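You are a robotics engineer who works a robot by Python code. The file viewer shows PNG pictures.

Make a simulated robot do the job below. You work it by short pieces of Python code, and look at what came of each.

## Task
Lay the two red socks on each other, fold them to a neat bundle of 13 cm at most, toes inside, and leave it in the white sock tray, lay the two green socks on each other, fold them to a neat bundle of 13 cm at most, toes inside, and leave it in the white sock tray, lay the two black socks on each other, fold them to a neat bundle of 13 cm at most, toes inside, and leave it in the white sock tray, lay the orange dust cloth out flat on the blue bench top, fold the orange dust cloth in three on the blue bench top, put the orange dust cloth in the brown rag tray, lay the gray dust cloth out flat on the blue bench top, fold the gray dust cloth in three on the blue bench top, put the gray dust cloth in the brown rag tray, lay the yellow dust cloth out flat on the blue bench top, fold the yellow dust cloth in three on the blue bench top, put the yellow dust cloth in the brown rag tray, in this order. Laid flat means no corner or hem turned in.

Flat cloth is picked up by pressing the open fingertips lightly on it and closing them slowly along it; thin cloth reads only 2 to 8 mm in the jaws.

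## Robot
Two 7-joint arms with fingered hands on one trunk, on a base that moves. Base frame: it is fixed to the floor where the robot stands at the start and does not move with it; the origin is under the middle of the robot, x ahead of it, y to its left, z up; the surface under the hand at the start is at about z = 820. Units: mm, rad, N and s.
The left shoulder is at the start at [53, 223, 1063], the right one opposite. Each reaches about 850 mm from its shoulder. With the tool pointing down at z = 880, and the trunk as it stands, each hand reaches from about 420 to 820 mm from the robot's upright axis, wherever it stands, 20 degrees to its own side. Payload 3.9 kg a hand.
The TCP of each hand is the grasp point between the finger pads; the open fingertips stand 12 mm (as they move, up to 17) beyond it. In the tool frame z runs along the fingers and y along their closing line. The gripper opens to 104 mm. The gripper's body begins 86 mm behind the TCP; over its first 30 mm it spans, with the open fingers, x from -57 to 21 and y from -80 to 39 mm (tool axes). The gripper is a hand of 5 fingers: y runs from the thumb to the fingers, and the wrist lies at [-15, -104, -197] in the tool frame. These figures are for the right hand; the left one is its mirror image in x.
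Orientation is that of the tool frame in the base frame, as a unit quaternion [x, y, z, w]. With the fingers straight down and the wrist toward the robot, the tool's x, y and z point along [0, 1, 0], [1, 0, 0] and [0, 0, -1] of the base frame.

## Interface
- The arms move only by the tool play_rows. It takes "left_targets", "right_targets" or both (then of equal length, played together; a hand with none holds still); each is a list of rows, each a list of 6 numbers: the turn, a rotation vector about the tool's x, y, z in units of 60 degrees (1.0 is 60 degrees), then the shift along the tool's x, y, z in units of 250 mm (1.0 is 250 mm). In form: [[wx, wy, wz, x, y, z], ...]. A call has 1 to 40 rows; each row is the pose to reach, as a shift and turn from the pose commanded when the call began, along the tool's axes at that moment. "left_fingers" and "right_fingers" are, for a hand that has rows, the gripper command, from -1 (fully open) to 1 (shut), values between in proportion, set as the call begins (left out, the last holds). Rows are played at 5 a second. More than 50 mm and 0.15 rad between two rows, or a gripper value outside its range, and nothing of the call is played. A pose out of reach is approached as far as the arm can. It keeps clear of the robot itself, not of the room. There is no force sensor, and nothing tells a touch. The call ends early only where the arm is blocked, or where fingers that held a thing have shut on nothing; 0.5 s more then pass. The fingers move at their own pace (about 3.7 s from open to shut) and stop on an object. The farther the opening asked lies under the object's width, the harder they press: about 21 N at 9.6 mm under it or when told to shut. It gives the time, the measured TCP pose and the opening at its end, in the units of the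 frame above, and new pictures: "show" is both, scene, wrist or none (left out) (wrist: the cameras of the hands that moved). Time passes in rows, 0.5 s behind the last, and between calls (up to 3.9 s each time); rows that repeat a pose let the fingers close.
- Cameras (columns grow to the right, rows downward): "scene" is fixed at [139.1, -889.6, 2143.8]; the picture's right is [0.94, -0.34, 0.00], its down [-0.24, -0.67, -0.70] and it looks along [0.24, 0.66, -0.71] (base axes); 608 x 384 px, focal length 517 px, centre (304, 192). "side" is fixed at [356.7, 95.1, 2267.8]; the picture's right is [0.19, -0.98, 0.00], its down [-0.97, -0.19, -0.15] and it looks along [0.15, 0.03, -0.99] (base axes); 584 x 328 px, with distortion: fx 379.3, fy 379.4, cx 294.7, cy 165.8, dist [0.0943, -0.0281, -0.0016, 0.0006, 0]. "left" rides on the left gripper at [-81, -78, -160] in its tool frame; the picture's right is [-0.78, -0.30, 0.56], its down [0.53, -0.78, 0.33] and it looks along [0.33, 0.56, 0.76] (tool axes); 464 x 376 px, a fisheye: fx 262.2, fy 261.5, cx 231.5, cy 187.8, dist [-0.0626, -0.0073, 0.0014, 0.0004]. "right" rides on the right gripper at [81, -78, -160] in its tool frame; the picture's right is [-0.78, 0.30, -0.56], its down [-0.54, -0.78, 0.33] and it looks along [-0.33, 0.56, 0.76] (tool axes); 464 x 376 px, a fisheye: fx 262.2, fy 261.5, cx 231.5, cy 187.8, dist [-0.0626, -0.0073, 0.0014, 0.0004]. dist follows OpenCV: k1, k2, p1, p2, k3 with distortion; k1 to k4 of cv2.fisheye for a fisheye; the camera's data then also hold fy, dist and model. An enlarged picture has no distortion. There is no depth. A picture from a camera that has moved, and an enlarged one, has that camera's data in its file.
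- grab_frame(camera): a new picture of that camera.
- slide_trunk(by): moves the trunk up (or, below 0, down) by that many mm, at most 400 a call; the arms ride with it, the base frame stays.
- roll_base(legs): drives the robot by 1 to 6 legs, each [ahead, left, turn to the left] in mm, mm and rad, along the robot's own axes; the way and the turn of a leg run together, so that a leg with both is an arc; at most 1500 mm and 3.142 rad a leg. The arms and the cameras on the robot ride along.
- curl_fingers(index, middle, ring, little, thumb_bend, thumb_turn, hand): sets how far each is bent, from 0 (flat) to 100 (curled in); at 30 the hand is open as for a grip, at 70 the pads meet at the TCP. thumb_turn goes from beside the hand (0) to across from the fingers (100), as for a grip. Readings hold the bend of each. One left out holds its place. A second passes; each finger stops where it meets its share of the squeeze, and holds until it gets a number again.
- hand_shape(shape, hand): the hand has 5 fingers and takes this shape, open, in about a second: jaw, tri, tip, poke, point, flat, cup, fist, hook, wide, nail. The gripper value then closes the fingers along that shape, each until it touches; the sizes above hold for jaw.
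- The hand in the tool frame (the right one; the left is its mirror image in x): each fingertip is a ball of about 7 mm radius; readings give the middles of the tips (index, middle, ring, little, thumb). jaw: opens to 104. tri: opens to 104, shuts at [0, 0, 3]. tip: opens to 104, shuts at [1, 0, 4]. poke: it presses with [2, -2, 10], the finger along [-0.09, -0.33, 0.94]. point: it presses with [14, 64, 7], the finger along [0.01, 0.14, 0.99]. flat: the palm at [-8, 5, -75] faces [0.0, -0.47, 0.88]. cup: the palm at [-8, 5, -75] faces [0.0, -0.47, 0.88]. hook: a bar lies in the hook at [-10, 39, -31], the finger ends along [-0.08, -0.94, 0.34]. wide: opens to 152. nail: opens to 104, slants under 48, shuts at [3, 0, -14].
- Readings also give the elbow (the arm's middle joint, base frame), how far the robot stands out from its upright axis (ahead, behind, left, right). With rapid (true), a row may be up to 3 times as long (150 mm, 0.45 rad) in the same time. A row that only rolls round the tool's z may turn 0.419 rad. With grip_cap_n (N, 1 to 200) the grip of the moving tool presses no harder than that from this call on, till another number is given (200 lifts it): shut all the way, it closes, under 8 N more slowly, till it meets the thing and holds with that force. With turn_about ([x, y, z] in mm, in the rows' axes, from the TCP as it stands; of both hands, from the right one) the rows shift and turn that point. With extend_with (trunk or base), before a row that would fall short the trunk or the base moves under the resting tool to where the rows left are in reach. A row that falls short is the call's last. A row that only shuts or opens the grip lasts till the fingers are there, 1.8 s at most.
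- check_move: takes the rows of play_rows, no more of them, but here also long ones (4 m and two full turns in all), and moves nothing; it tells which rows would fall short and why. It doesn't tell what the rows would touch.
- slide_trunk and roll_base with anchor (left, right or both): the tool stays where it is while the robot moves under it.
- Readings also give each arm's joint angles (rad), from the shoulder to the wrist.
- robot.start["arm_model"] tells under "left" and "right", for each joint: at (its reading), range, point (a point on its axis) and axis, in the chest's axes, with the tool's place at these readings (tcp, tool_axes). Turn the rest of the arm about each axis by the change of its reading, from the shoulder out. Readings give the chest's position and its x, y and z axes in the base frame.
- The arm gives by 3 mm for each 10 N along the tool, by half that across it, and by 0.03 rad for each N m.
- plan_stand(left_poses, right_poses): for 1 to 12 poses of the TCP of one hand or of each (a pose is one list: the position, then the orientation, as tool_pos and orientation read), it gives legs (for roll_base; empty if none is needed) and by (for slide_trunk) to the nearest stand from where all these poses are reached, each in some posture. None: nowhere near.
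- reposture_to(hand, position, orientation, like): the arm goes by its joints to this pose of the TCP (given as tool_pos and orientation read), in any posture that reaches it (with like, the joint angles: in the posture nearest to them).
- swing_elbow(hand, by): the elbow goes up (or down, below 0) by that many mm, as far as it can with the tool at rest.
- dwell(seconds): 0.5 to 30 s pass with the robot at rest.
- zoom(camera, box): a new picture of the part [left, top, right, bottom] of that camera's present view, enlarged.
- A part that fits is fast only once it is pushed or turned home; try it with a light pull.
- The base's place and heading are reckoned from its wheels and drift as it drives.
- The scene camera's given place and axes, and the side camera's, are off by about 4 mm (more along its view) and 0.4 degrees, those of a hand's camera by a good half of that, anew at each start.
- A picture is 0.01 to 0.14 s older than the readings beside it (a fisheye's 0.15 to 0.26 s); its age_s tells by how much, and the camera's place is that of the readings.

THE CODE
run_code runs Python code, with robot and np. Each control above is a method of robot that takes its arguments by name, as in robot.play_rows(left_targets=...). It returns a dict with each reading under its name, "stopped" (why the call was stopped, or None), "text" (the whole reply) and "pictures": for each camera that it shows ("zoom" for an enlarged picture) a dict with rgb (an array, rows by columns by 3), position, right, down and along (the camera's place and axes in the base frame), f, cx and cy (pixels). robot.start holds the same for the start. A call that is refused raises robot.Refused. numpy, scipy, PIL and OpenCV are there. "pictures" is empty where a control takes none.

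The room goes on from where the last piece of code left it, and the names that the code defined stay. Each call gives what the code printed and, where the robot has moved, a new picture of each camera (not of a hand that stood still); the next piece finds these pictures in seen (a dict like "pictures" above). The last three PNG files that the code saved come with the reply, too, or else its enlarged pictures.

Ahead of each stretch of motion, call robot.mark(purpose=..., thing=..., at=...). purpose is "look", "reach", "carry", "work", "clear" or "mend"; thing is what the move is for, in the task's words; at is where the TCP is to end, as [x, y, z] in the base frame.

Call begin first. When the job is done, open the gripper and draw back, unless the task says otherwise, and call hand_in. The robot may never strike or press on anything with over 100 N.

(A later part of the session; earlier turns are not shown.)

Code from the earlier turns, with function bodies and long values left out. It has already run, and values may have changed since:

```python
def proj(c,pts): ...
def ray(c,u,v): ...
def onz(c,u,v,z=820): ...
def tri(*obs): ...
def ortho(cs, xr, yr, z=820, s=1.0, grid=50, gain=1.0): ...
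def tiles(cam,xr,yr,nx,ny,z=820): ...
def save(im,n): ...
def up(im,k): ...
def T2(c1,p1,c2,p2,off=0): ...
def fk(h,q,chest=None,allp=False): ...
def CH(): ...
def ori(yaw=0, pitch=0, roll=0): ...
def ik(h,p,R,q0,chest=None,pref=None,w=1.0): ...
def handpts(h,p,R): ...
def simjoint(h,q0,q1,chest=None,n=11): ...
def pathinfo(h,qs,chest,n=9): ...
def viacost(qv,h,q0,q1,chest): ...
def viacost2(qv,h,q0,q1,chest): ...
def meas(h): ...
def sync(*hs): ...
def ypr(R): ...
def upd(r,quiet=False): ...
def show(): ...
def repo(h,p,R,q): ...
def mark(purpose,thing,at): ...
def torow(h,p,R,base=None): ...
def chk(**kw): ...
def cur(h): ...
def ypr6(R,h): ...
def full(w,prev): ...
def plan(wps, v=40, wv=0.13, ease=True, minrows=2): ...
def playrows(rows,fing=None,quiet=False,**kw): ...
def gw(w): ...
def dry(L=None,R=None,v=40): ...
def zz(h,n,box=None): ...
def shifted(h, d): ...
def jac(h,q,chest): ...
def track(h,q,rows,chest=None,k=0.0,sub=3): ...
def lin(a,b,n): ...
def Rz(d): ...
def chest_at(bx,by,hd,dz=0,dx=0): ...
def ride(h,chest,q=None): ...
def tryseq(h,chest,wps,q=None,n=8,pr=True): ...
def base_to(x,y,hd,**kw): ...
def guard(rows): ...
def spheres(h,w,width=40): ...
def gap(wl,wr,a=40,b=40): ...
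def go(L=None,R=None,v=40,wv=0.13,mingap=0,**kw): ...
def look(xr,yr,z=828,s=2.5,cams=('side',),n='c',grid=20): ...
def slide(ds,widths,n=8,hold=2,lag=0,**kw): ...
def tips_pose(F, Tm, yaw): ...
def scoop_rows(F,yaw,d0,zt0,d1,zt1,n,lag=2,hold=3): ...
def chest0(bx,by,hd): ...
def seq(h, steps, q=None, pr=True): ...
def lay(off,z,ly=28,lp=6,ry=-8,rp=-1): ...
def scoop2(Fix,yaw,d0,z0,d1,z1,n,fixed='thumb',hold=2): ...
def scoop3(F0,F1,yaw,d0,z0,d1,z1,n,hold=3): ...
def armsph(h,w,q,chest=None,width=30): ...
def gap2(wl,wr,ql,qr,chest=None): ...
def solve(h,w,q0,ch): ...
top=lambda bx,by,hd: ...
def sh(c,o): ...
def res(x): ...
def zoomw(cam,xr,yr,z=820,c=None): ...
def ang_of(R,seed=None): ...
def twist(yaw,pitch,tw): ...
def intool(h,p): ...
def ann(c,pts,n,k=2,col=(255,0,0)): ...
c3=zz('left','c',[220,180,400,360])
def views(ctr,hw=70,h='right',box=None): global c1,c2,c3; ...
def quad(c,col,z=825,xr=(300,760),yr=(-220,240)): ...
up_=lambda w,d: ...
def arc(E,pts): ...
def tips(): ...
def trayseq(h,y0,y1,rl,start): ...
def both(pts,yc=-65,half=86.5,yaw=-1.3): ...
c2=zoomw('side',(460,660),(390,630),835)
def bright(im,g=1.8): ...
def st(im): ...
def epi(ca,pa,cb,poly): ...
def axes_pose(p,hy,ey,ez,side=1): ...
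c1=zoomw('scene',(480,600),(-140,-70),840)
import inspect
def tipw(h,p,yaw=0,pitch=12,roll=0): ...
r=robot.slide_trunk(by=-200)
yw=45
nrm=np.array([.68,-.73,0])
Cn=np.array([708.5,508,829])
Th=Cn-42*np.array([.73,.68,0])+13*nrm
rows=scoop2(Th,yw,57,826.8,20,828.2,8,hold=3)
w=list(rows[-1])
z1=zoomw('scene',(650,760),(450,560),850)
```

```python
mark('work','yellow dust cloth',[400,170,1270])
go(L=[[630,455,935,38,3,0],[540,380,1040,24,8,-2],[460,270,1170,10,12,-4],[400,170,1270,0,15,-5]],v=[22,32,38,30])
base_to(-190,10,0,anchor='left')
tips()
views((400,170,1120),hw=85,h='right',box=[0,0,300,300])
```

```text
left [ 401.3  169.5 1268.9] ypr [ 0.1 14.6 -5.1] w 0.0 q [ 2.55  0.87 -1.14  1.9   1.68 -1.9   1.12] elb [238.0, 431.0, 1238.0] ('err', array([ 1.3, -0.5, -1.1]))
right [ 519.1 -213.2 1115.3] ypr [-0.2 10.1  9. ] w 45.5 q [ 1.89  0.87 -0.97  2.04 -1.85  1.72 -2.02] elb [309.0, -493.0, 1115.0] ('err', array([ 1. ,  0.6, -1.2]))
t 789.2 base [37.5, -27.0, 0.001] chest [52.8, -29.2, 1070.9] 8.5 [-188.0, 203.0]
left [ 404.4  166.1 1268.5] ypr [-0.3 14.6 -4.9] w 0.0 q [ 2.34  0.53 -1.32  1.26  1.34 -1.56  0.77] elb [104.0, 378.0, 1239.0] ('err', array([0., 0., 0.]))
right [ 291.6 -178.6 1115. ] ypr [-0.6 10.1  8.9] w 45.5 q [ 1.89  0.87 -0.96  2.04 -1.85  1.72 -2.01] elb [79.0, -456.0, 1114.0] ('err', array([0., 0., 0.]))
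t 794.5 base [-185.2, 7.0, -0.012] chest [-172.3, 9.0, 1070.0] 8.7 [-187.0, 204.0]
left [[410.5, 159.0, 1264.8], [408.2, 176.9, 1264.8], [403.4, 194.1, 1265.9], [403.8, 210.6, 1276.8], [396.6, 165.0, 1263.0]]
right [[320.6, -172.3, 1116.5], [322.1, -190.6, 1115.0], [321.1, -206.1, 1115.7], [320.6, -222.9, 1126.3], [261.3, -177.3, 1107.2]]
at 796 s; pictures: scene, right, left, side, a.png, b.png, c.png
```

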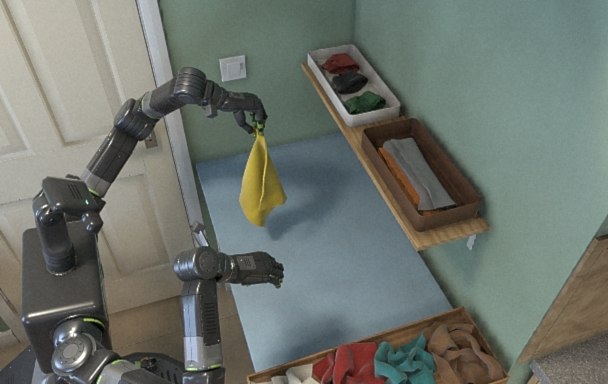

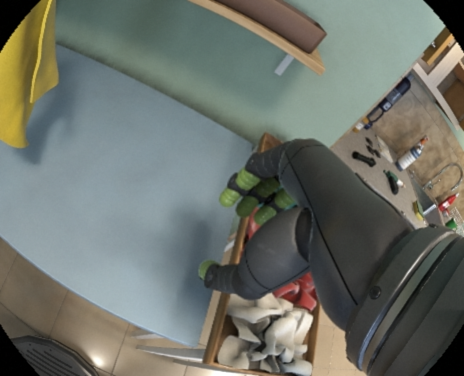

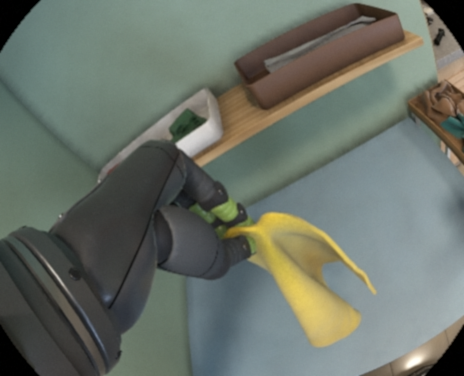

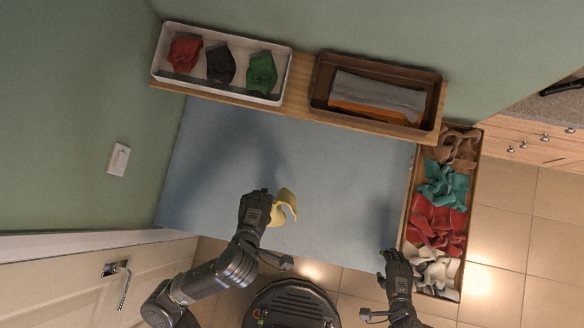

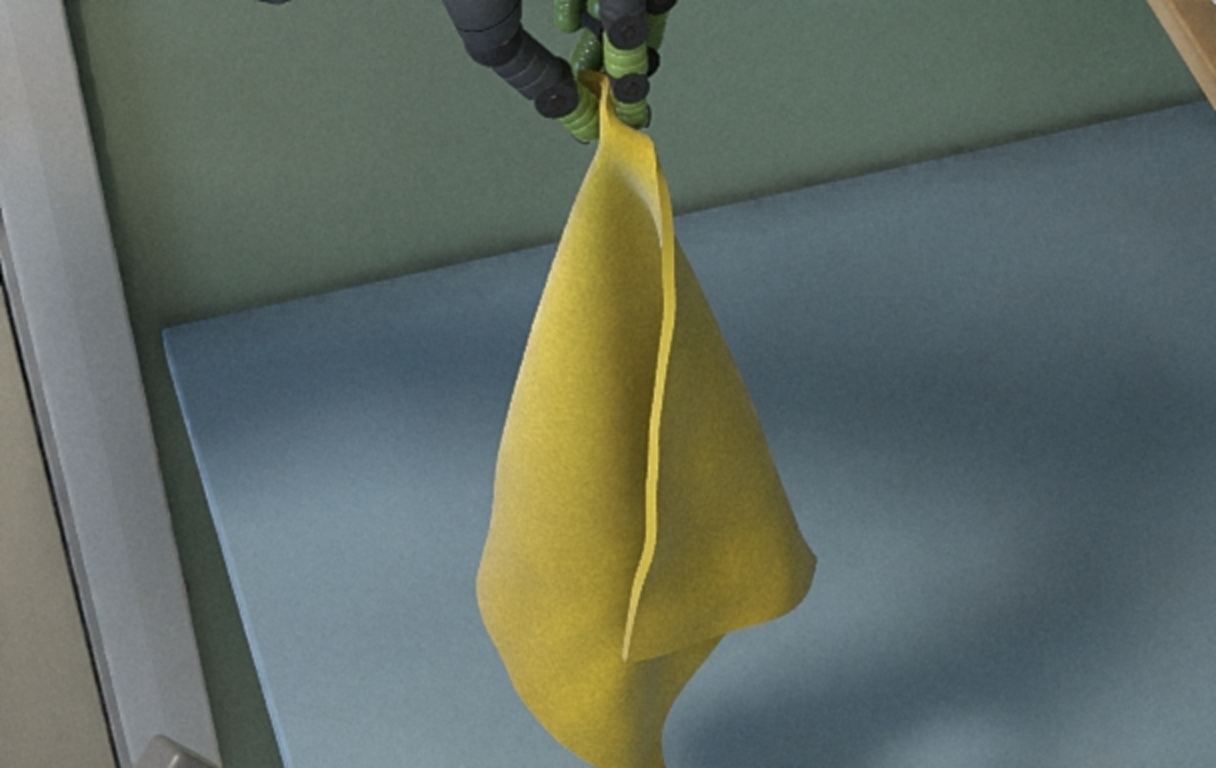

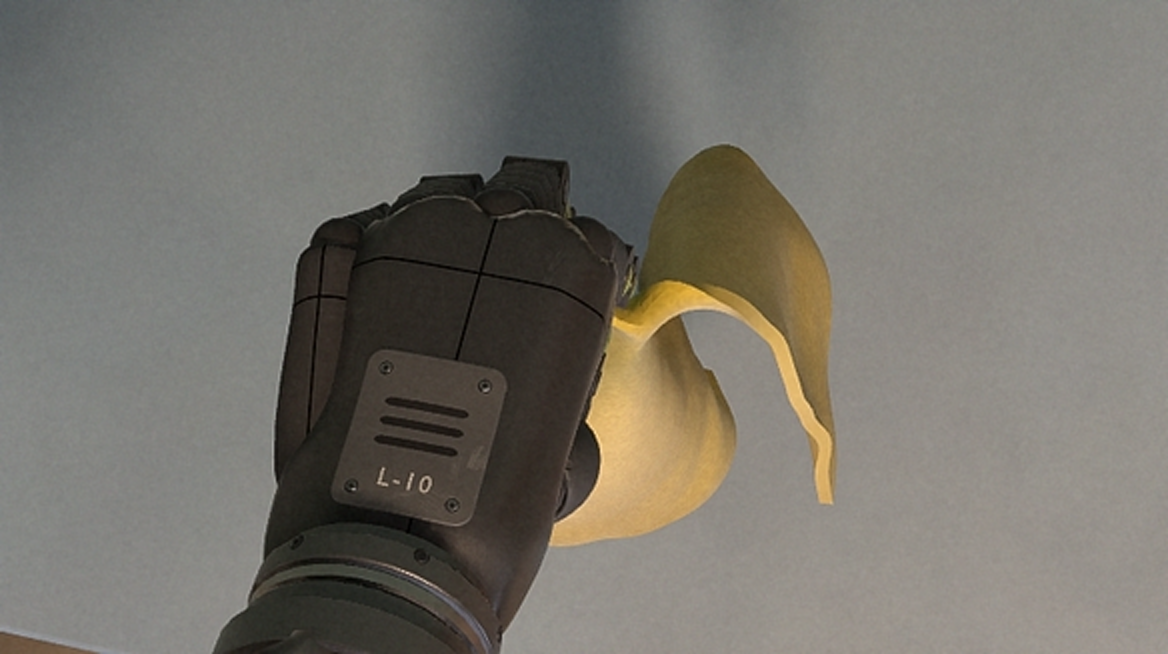

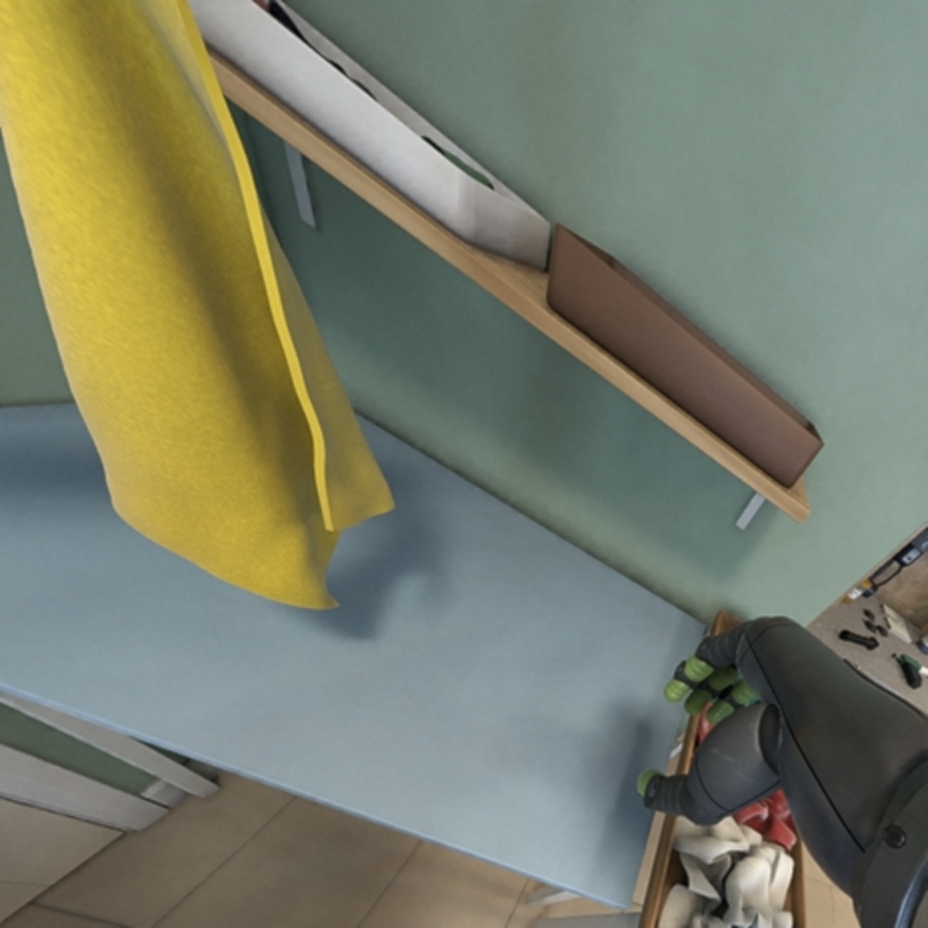

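```python
print('corner',T2(c1,(625,660),c2,(826,503)),T2(c3,(330,530),c2,(826,503)))
print('hem kink',T2(c1,(648,555),c2,(824,440)),T2(c3,(318,440),c2,(824,440)))
print('bottom hem far',T2(c1,(816,560),c2,(725,147)),T2(c3,(394,510),c2,(825,270)))
cl=robot.grab_frame(camera='left')['pictures']['left']
print('corner hand-hand',tri((cl,375,293),(c3,330/2,530/2)))
```

```text
corner (array([ 369.9,   88. , 1051.2]), [5.9, 5.9]) (array([ 365.7,   87.9, 1054.6]), [2.1, 2.1])
hem kink (array([ 386.3,   92.8, 1101.4]), [3.5, 3.5]) (array([ 383.3,   93.1, 1107.5]), [0.6, 0.6])
bottom hem far (array([ 474.8,  145.4, 1016.6]), [0.5, 0.5]) (array([ 440.2,  103.2, 1031.6]), [1.5, 1.5])
corner hand-hand (array([ 369. ,   87.1, 1053.7]), [0.9, 0.9])
at 798 s; pictures: none, as the robot has not moved
```

```python
ch=CH()
for ly in (50,65):
    tryseq('left',ch,[[390,170,1275,ly,15,-5]])
for y_,rl,p in ((-80,60,(390,90,1062)),(-50,60,(430,95,1062)),(-35,60,(440,105,1062)),(-20,60,(450,115,1062)),(-35,45,(440,105,1062)),(-35,75,(440,105,1062))):
    tryseq('right',ch,[[p[0]-60,p[1]-110,1085,y_*.8,0,rl*.8],[*p,y_,0,rl]])
```

```text
left [ 390.  170. 1275.   50.   15.   -5.] q [ 2.47  0.22 -1.59  1.02  1.15 -2.    1.39] elb [ 106.  278. 1287.] ymax 368.0 zmin 1246.0 wr [ 270.   72. 1436.] err 0
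  left [ 390.  170. 1275.   65.   15.   -5.] q [ 2.57  0.04 -1.94  0.78  1.4  -2.    1.5 ] elb [  91.  222. 1307.] ymax 366.0 zmin 1248.0 wr [ 299.   45. 1436.] err 0
  right [ 330.  -20. 1085.  -64.    0.   48.] q [ 2.06  0.29 -1.44  1.97 -2.16  2.01 -0.31] elb [ 164. -295. 1174.] ymax -295.0 zmin 1116.0 wr [ 143.    5. 1206.] err 0
  right [ 390.   90. 1062.  -80.    0.   60.] q [ 2.04 -0.19 -1.65  1.39 -2.31  2.   -0.04] elb [ 168. -139. 1163.] ymax -139.0 zmin 1163.0 wr [ 196.  162. 1148.] err 0
  right [ 370.  -15. 1085.  -40.    0.   48.] q [ 1.74  0.44 -1.12  1.96 -2.38  1.72 -0.9 ] elb [ 167. -342. 1078.] ymax -342.0 zmin 1078.0 wr [ 189.  -68. 1206.] err 0
  right [ 430.   95. 1062.  -50.    0.   60.] q [ 1.7   0.09 -1.28  1.62 -2.75  1.66 -0.61] elb [ 192. -228. 1062.] ymax -228.0 zmin 1062.0 wr [ 226.   60. 1148.] err 0
  right [ 380.   -5. 1085.  -28.    0.   48.] q [ 1.69  0.48 -1.05  1.91 -2.31  1.52 -1.12] elb [ 161. -356. 1063.] ymax -356.0 zmin 1063.0 wr [ 214.  -94. 1206.] err 0
  right [ 440.  105. 1062.  -35.    0.   60.] q [ 1.62  0.17 -1.18  1.63 -2.69  1.39 -0.85] elb [ 189. -256. 1037.] ymax -256.0 zmin 1037.0 wr [ 252.   19. 1148.] err 0
  right [ 390.    5. 1085.  -16.    0.   48.] q [ 1.64  0.5  -1.    1.82 -2.18  1.34 -1.38] elb [ 158. -362. 1051.] ymax -362.0 zmin 1051.0 wr [ 246. -117. 1206.] err 0
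  right [ 450.  115. 1062.  -20.    0.   60.] q [ 1.55  0.21 -1.08  1.55 -2.52  1.12 -1.16] elb [ 185. -270. 1019.] ymax -270.0 zmin 1019.0 wr [ 291.  -17. 1148.] err 0
  right [ 380.   -5. 1085.  -28.    0.   36.] q [ 1.79  0.4  -1.1   1.78 -2.2   1.65 -1.25] elb [ 170. -331. 1095.] ymax -331.0 zmin 1095.0 wr [ 228.  -69. 1236.] err 0
  right [ 440.  105. 1062.  -35.    0.   45.] q [ 1.76  0.09 -1.21  1.46 -2.46  1.51 -1.03] elb [ 192. -231. 1083.] ymax -231.0 zmin 1083.0 wr [ 268.   42. 1191.] err 0
  right [ 380.   -5. 1085.  -28.    0.   60.] q [ 1.56  0.55 -1.01  2.02 -2.46  1.37 -0.99] elb [ 150. -374. 1026.] ymax -374.0 zmin 1026.0 wr [ 204. -113. 1171.] err 0
  right [ 440.  105. 1062.  -35.    0.   75.] q [ 1.72  0.28 -1.47  1.73 -2.85  1.18 -0.37] elb [ 184. -290. 1066.] ymax -290.0 zmin 992.0 wr [ 243.    6. 1099.] err 0
at 798 s; pictures: none, as the robot has not moved
```

```python
mark('reach','yellow dust cloth',[425,100,1065])
go(L=[[402,168,1270,18,12,-5],[400,170,1272,35,10,-5]],R=[[315,-80,1100,-22,4,35],[345,10,1080,-46,0,55]],v=30,wv=0.11,wr=26,mingap=20)
r=robot.dwell(seconds=2.5); upd(r,True)
views((420,100,1080),hw=50,h='right',box=[140,110,340,310])
```

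```text
left [ 399.   170.4 1272.1] ypr [34.8 10.1 -5.2] w 0.0 q [ 2.43  0.3  -1.45  1.06  1.19 -1.89  1.2 ] elb [109.0, 309.0, 1273.0] ('err', array([-1. ,  0.4,  0.1]))
right [ 345.5    9.6 1080.1] ypr [-46.1  -0.1  54.9] w 27.4 q [ 1.83  0.4  -1.28  2.07 -2.44  1.78 -0.57] elb [169.0, -326.0, 1105.0] ('err', array([ 0.5, -0.4,  0.1]))
t 801.1 base [-185.1, 6.9, -0.012] chest [-171.8, 9.6, 1069.9] 8.7 [-187.0, 204.0]
at 804 s; pictures: scene, right, left, side, a.png, b.png, c.png
```

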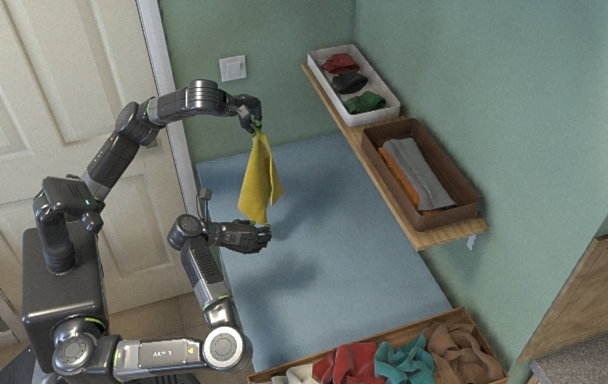

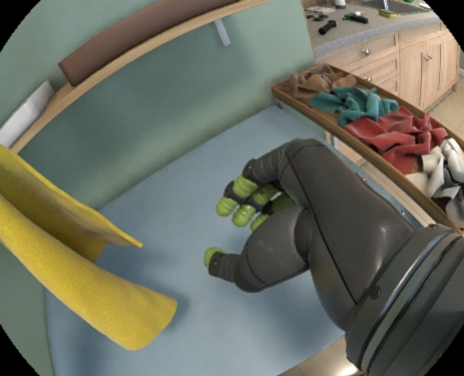

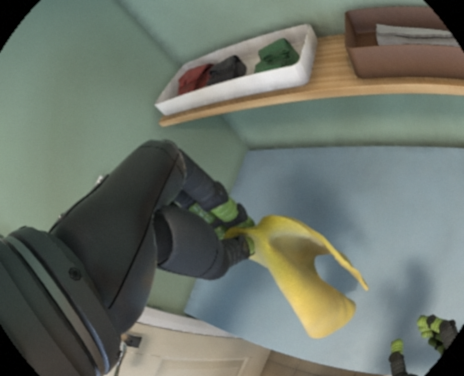

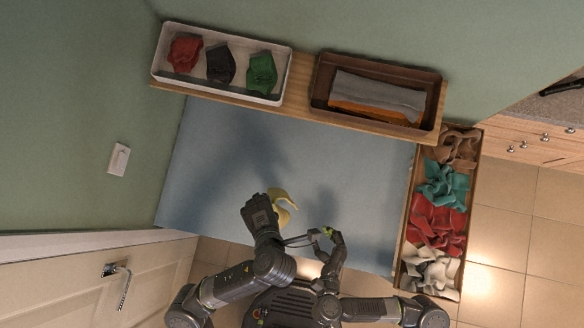

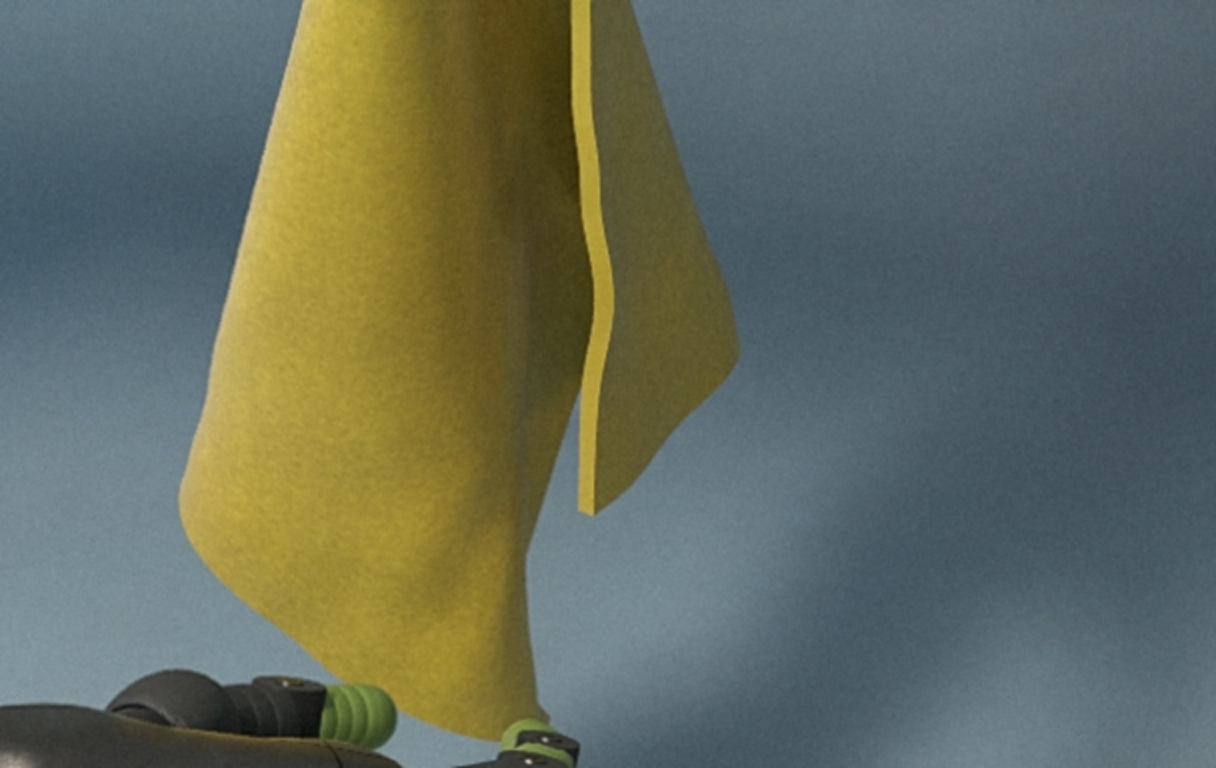

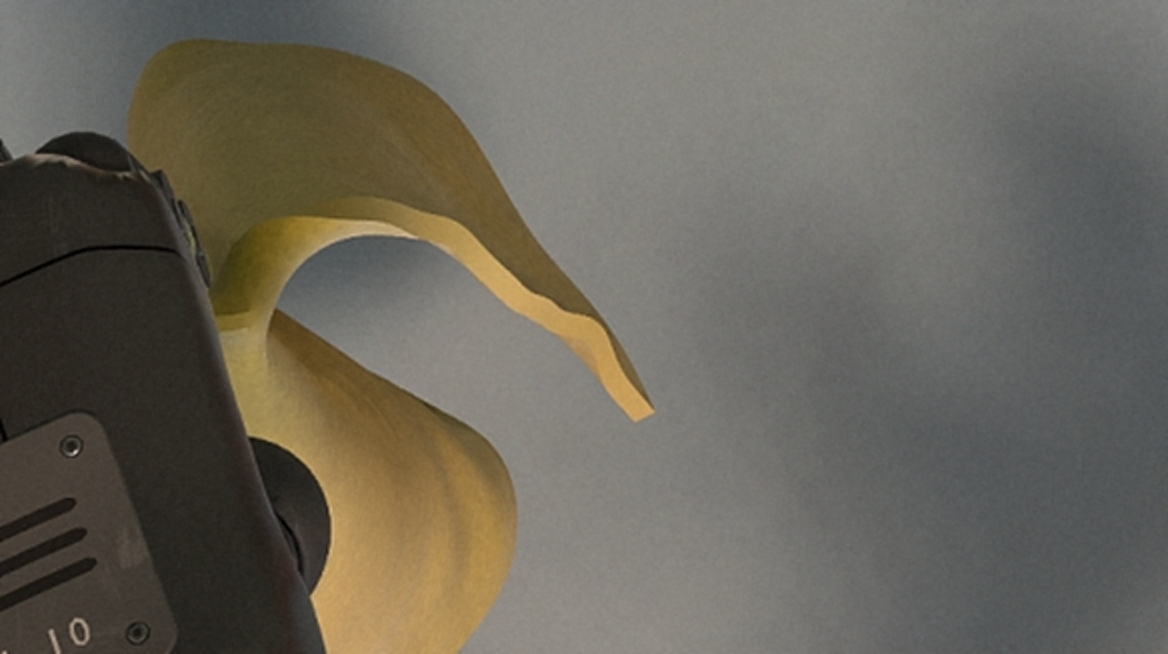

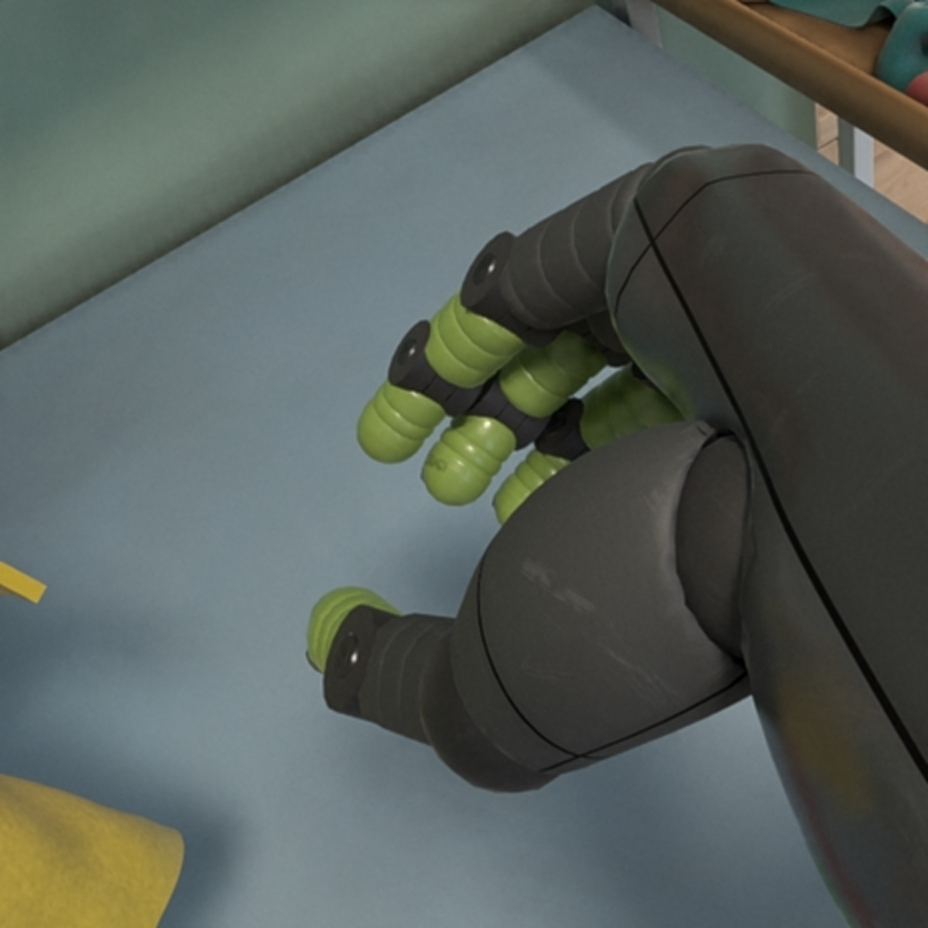

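```python
print('corner',T2(c1,(586,513),c2,(645,416)),T2(c3,(42,595),c2,(645,416)))
print('kink',T2(c1,(603,310),c2,(590,330)))
print('bottom',epi(c1,(640,478),c2,[(654,411),(605,325),(540,250),(480,160),(440,100)]),epi(c1,(670,435),c2,[(654,411),(605,325),(540,250),(480,160),(440,100)]))
zr=zz('right','a',[40,150,200,310]); zl=zz('left','b',[280,200,440,360])
```

```text
corner (array([ 408.1,   87.2, 1055.5]), [0.2, 0.2]) (array([ 407.3,   88.5, 1054.5]), [1.4, 1.4])
kink (array([ 419.1,  100.1, 1107.7]), [0.1, 0.1])
bottom (array([ 425.6,  100.3, 1048.2]), [0.1, 0.1], array([595., 314.])) (array([ 437.9,  115.3, 1043.8]), [0.0, 0.0], array([531., 236.]))
at 804 s; pictures: a.png, b.png
```

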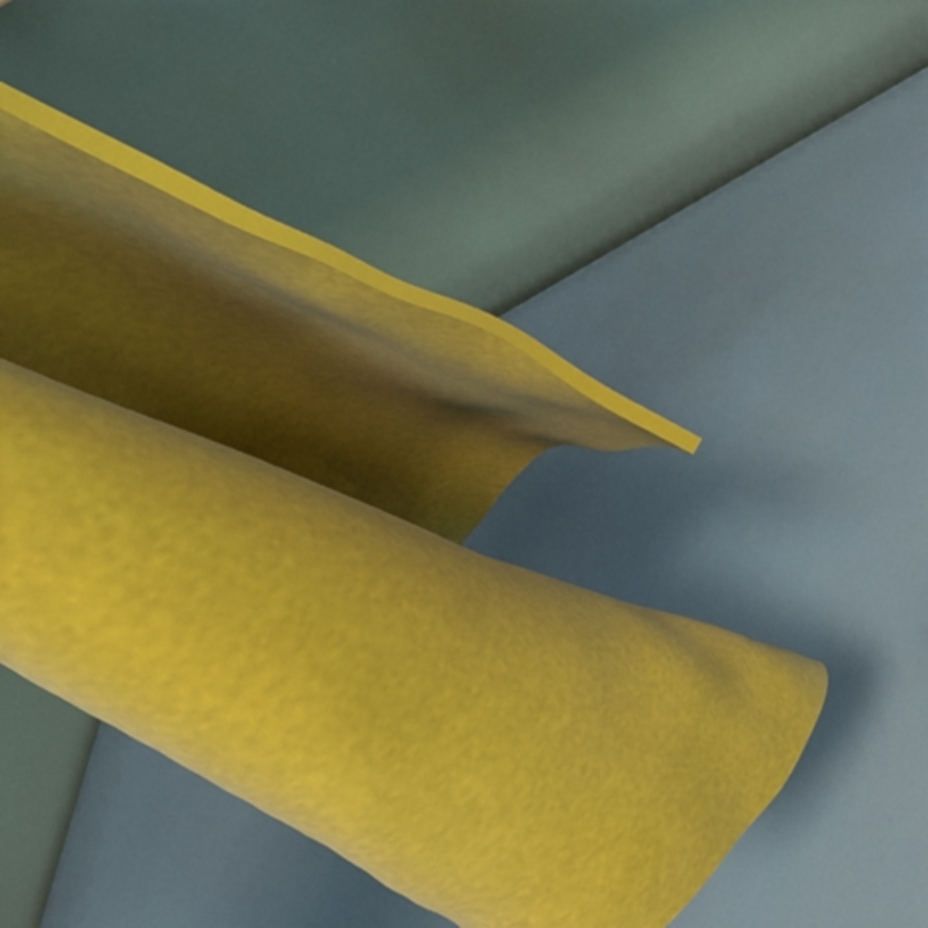

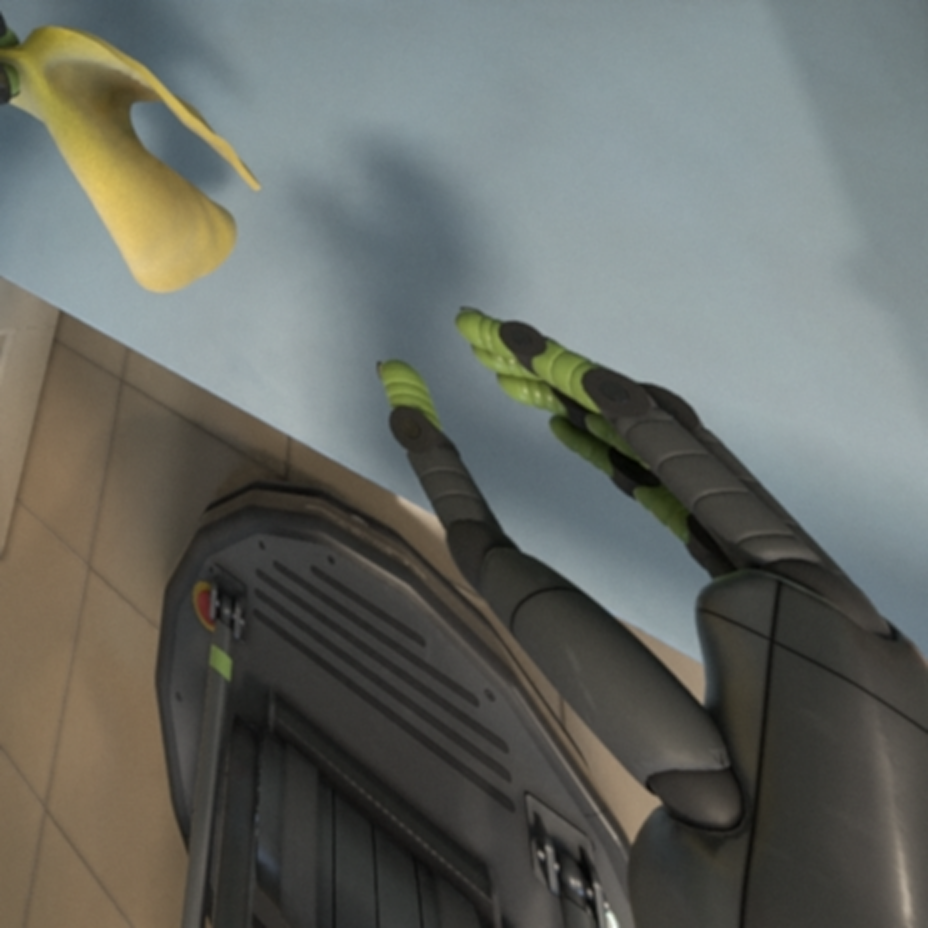

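```python
go(R=[[388,60,1075,-49,0,55],[425,96,1068,-49,0,55]],v=[16,9],mingap=20)
zr=zz('right','a',[140,140,300,300]); zl=zz('left','b',[300,220,420,340])
```

```text
left [ 399.  171. 1272.] ypr [34.8 10.1 -5.2] w 0.0 q [ 2.42  0.31 -1.45  1.06  1.19 -1.89  1.2 ] elb [108.0, 310.0, 1274.0] ('err', array([-1.,  1.,  0.]))
right [ 425.    95.3 1068.4] ypr [-48.8   0.1  54.8] w 27.4 q [ 1.92  0.12 -1.47  1.6  -2.46  1.58 -0.52] elb [184.0, -236.0, 1132.0] ('err', array([ 0. , -0.7,  0.4]))
t 807.2 base [-185.1, 6.9, -0.012] chest [-172.1, 10.1, 1071.0] 8.6 [-187.0, 204.0]
at 807 s; pictures: scene, right, side, a.png, b.png
```

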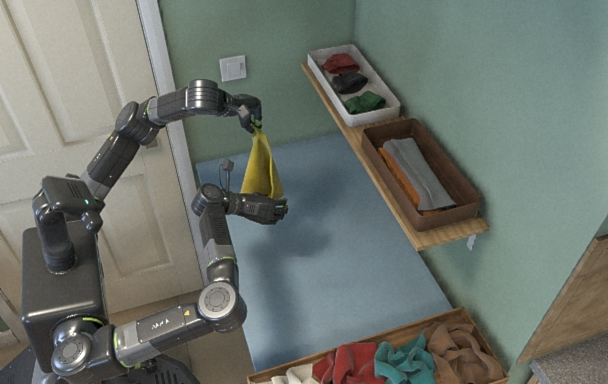

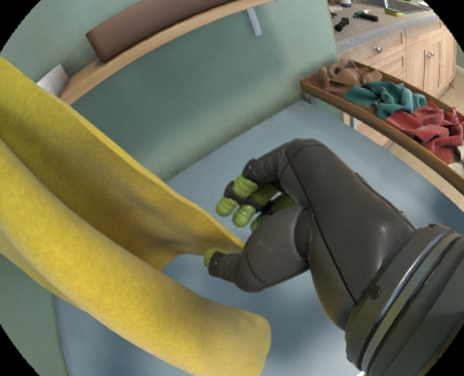

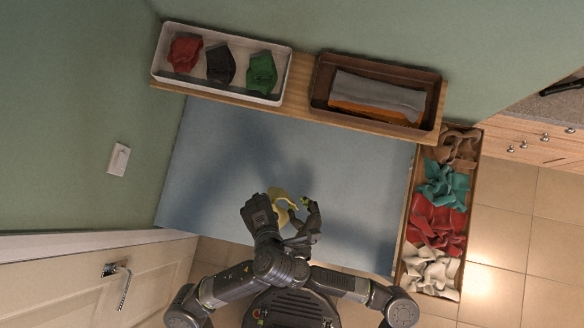

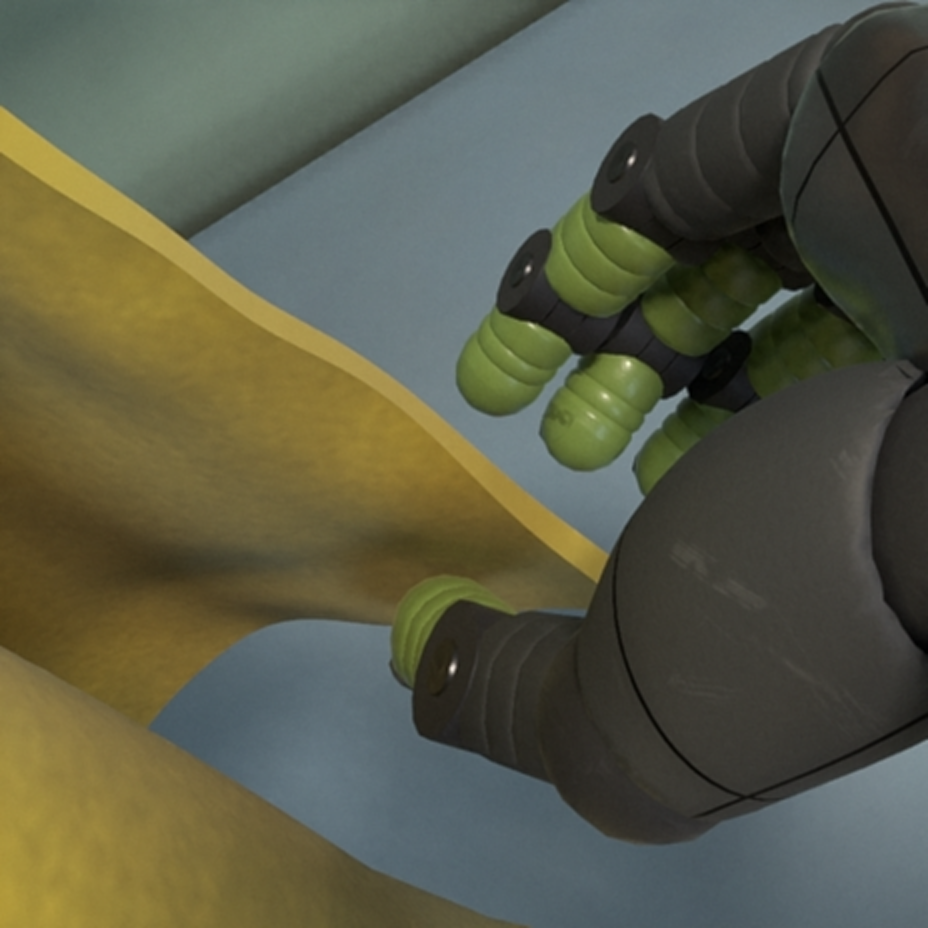

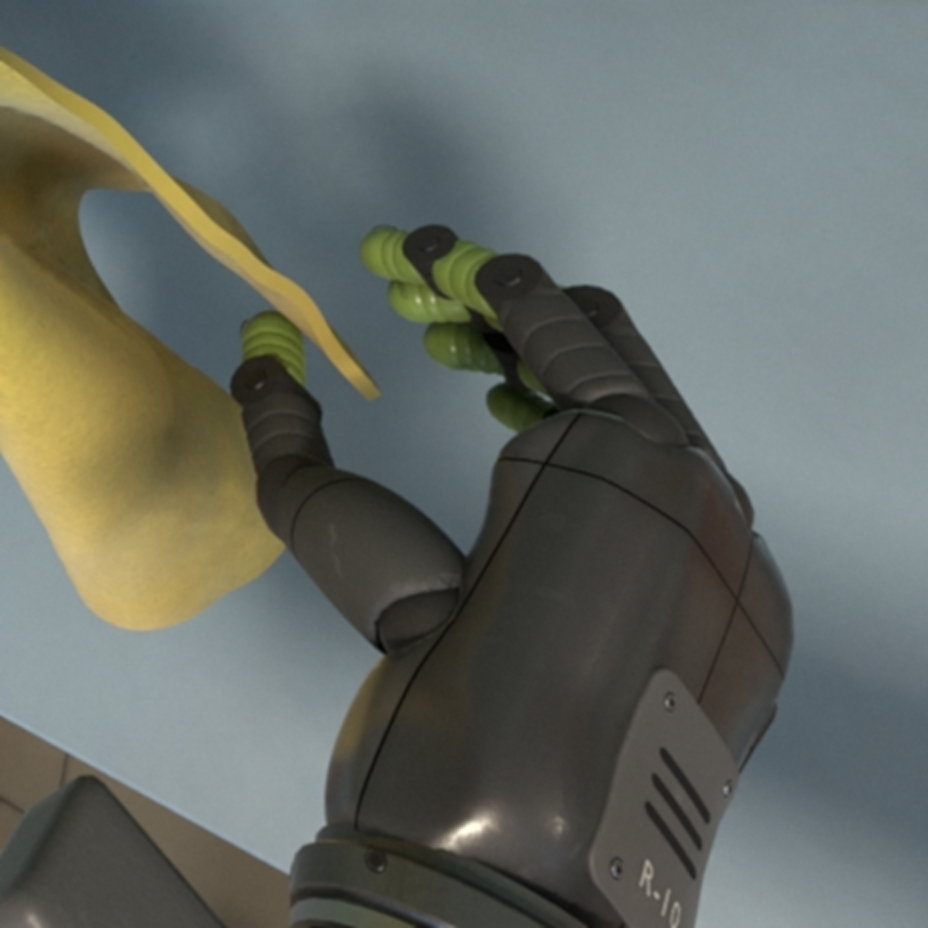

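```python
go(R=[[420.5,101,1068,-49,0,55]],v=1.2,wr=0,hold=4,mingap=20,quiet=True) if False else None
a0=np.array(cur('right')); a1=np.array([420.5,101,1068,-49,0,55])
playrows({'right':np.array([a0+(a1-a0)*s for s in list(np.linspace(0,1,7)[1:])+[1]*3])},{'right':1},True)
tips()
zr=zz('right','c',[140,140,300,300])
print(gap([340,127,1150,0,0,-8],[340,-97,1150,0,0,8],0,0))
tryseq('left',CH(),[[385,160,1235,22,6,-8],[360,140,1185,8,2,-8],[335,126,1150,0,0,-8]])
tryseq('right',CH(),[[385,30,1095,-30,0,42],[355,-55,1130,-10,0,22],[335,-96,1150,0,0,8]])
```

```text
left [[407.8, 168.5, 1267.8], [395.7, 181.8, 1267.9], [382.1, 193.3, 1269.2], [373.7, 207.6, 1280.0], [392.5, 166.0, 1267.1]]
right [[427.1, 102.9, 1070.9], [418.1, 97.2, 1055.6], [409.2, 89.8, 1046.4], [396.0, 75.5, 1039.5], [417.1, 107.8, 1066.5]]
56.66865757492681
  left [ 385.  160. 1235.   22.    6.   -8.] q [ 2.33  0.46 -1.36  1.29  1.3  -1.8   1.17] elb [ 115.  357. 1244.] ymax 357.0 zmin 1244.0 wr [ 254.  151. 1416.] err 0
  left [ 360.  140. 1185.    8.    2.   -8.] q [ 2.23  0.56 -1.29  1.49  1.41 -1.72  1.1 ] elb [ 119.  388. 1210.] ymax 388.0 zmin 1210.0 wr [ 244.  166. 1374.] err 0
  left [ 335.  126. 1150.    0.    0.   -8.] q [ 2.16  0.62 -1.27  1.64  1.47 -1.67  1.07] elb [ 119.  404. 1190.] ymax 404.0 zmin 1190.0 wr [ 230.  168. 1343.] err 0
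  right [ 385.   30. 1095.  -30.    0.   42.] q [ 1.98  0.4  -1.35  1.77 -2.13  1.46 -1.  ] elb [ 162. -327. 1149.] ymax -247.0 zmin 1134.0 wr [ 223.  -42. 1232.] err 0
  right [ 355.  -55. 1130.  -10.    0.   22.] q [ 2.09  0.55 -1.28  1.67 -1.76  1.53 -1.72] elb [ 131. -374. 1174.] ymax -335.0 zmin 1152.0 wr [ 237. -123. 1307.] err 0
  right [ 335.  -96. 1150.    0.    0.    8.] q [ 2.17  0.57 -1.28  1.61 -1.67  1.65 -2.05] elb [ 119. -378. 1195.] ymax -374.0 zmin 1177.0 wr [ 231. -138. 1343.] err 0
at 810 s; pictures: scene, right, side, c.png
```

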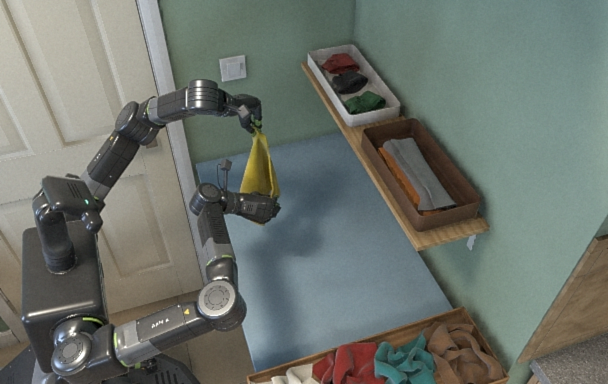

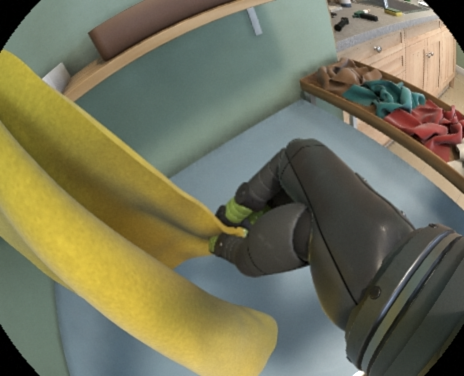

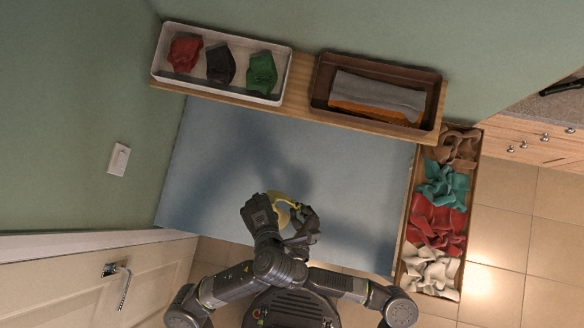

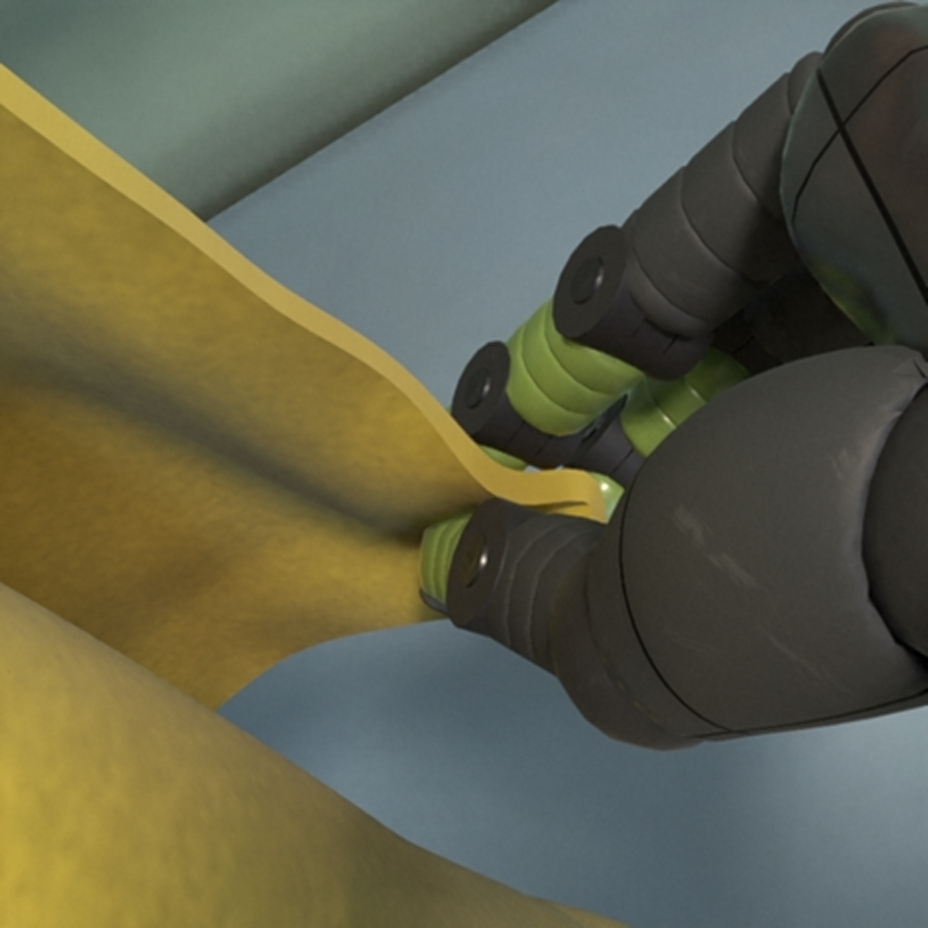

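```python
mark('work','yellow dust cloth',[300,15,1150])
go(L=[[385,160,1235,22,6,-8],[350,140,1185,8,2,-8],[300,126,1150,0,0,-8]],R=[[385,30,1095,-30,0,42],[345,-55,1130,-10,0,22],[300,-96,1150,0,0,8]],v=26,wv=0.11,mingap=8)
views((300,15,1030),hw=85,h='right',box=[0,100,280,376])
```

```text
left [ 299.2  126.2 1150.4] ypr [ 0.1 -0.2 -8.3] w 0.0 q [ 2.2   0.66 -1.26  1.75  1.52 -1.7   1.16] elb [105.0, 417.0, 1195.0] ('err', array([-0.8,  0.2,  0.4]))
right [ 300.1  -95.9 1149.4] ypr [-0.1 -0.   8.1] w 0.0 q [ 2.19  0.61 -1.26  1.74 -1.63  1.7  -1.97] elb [107.0, -389.0, 1197.0] ('err', array([ 0.1,  0.1, -0.6]))
t 813.9 base [-185.1, 6.9, -0.012] chest [-172.5, 9.6, 1070.7] 8.6 [-187.0, 204.0]
at 815 s; pictures: scene, right, left, side, a.png, b.png, c.png
```

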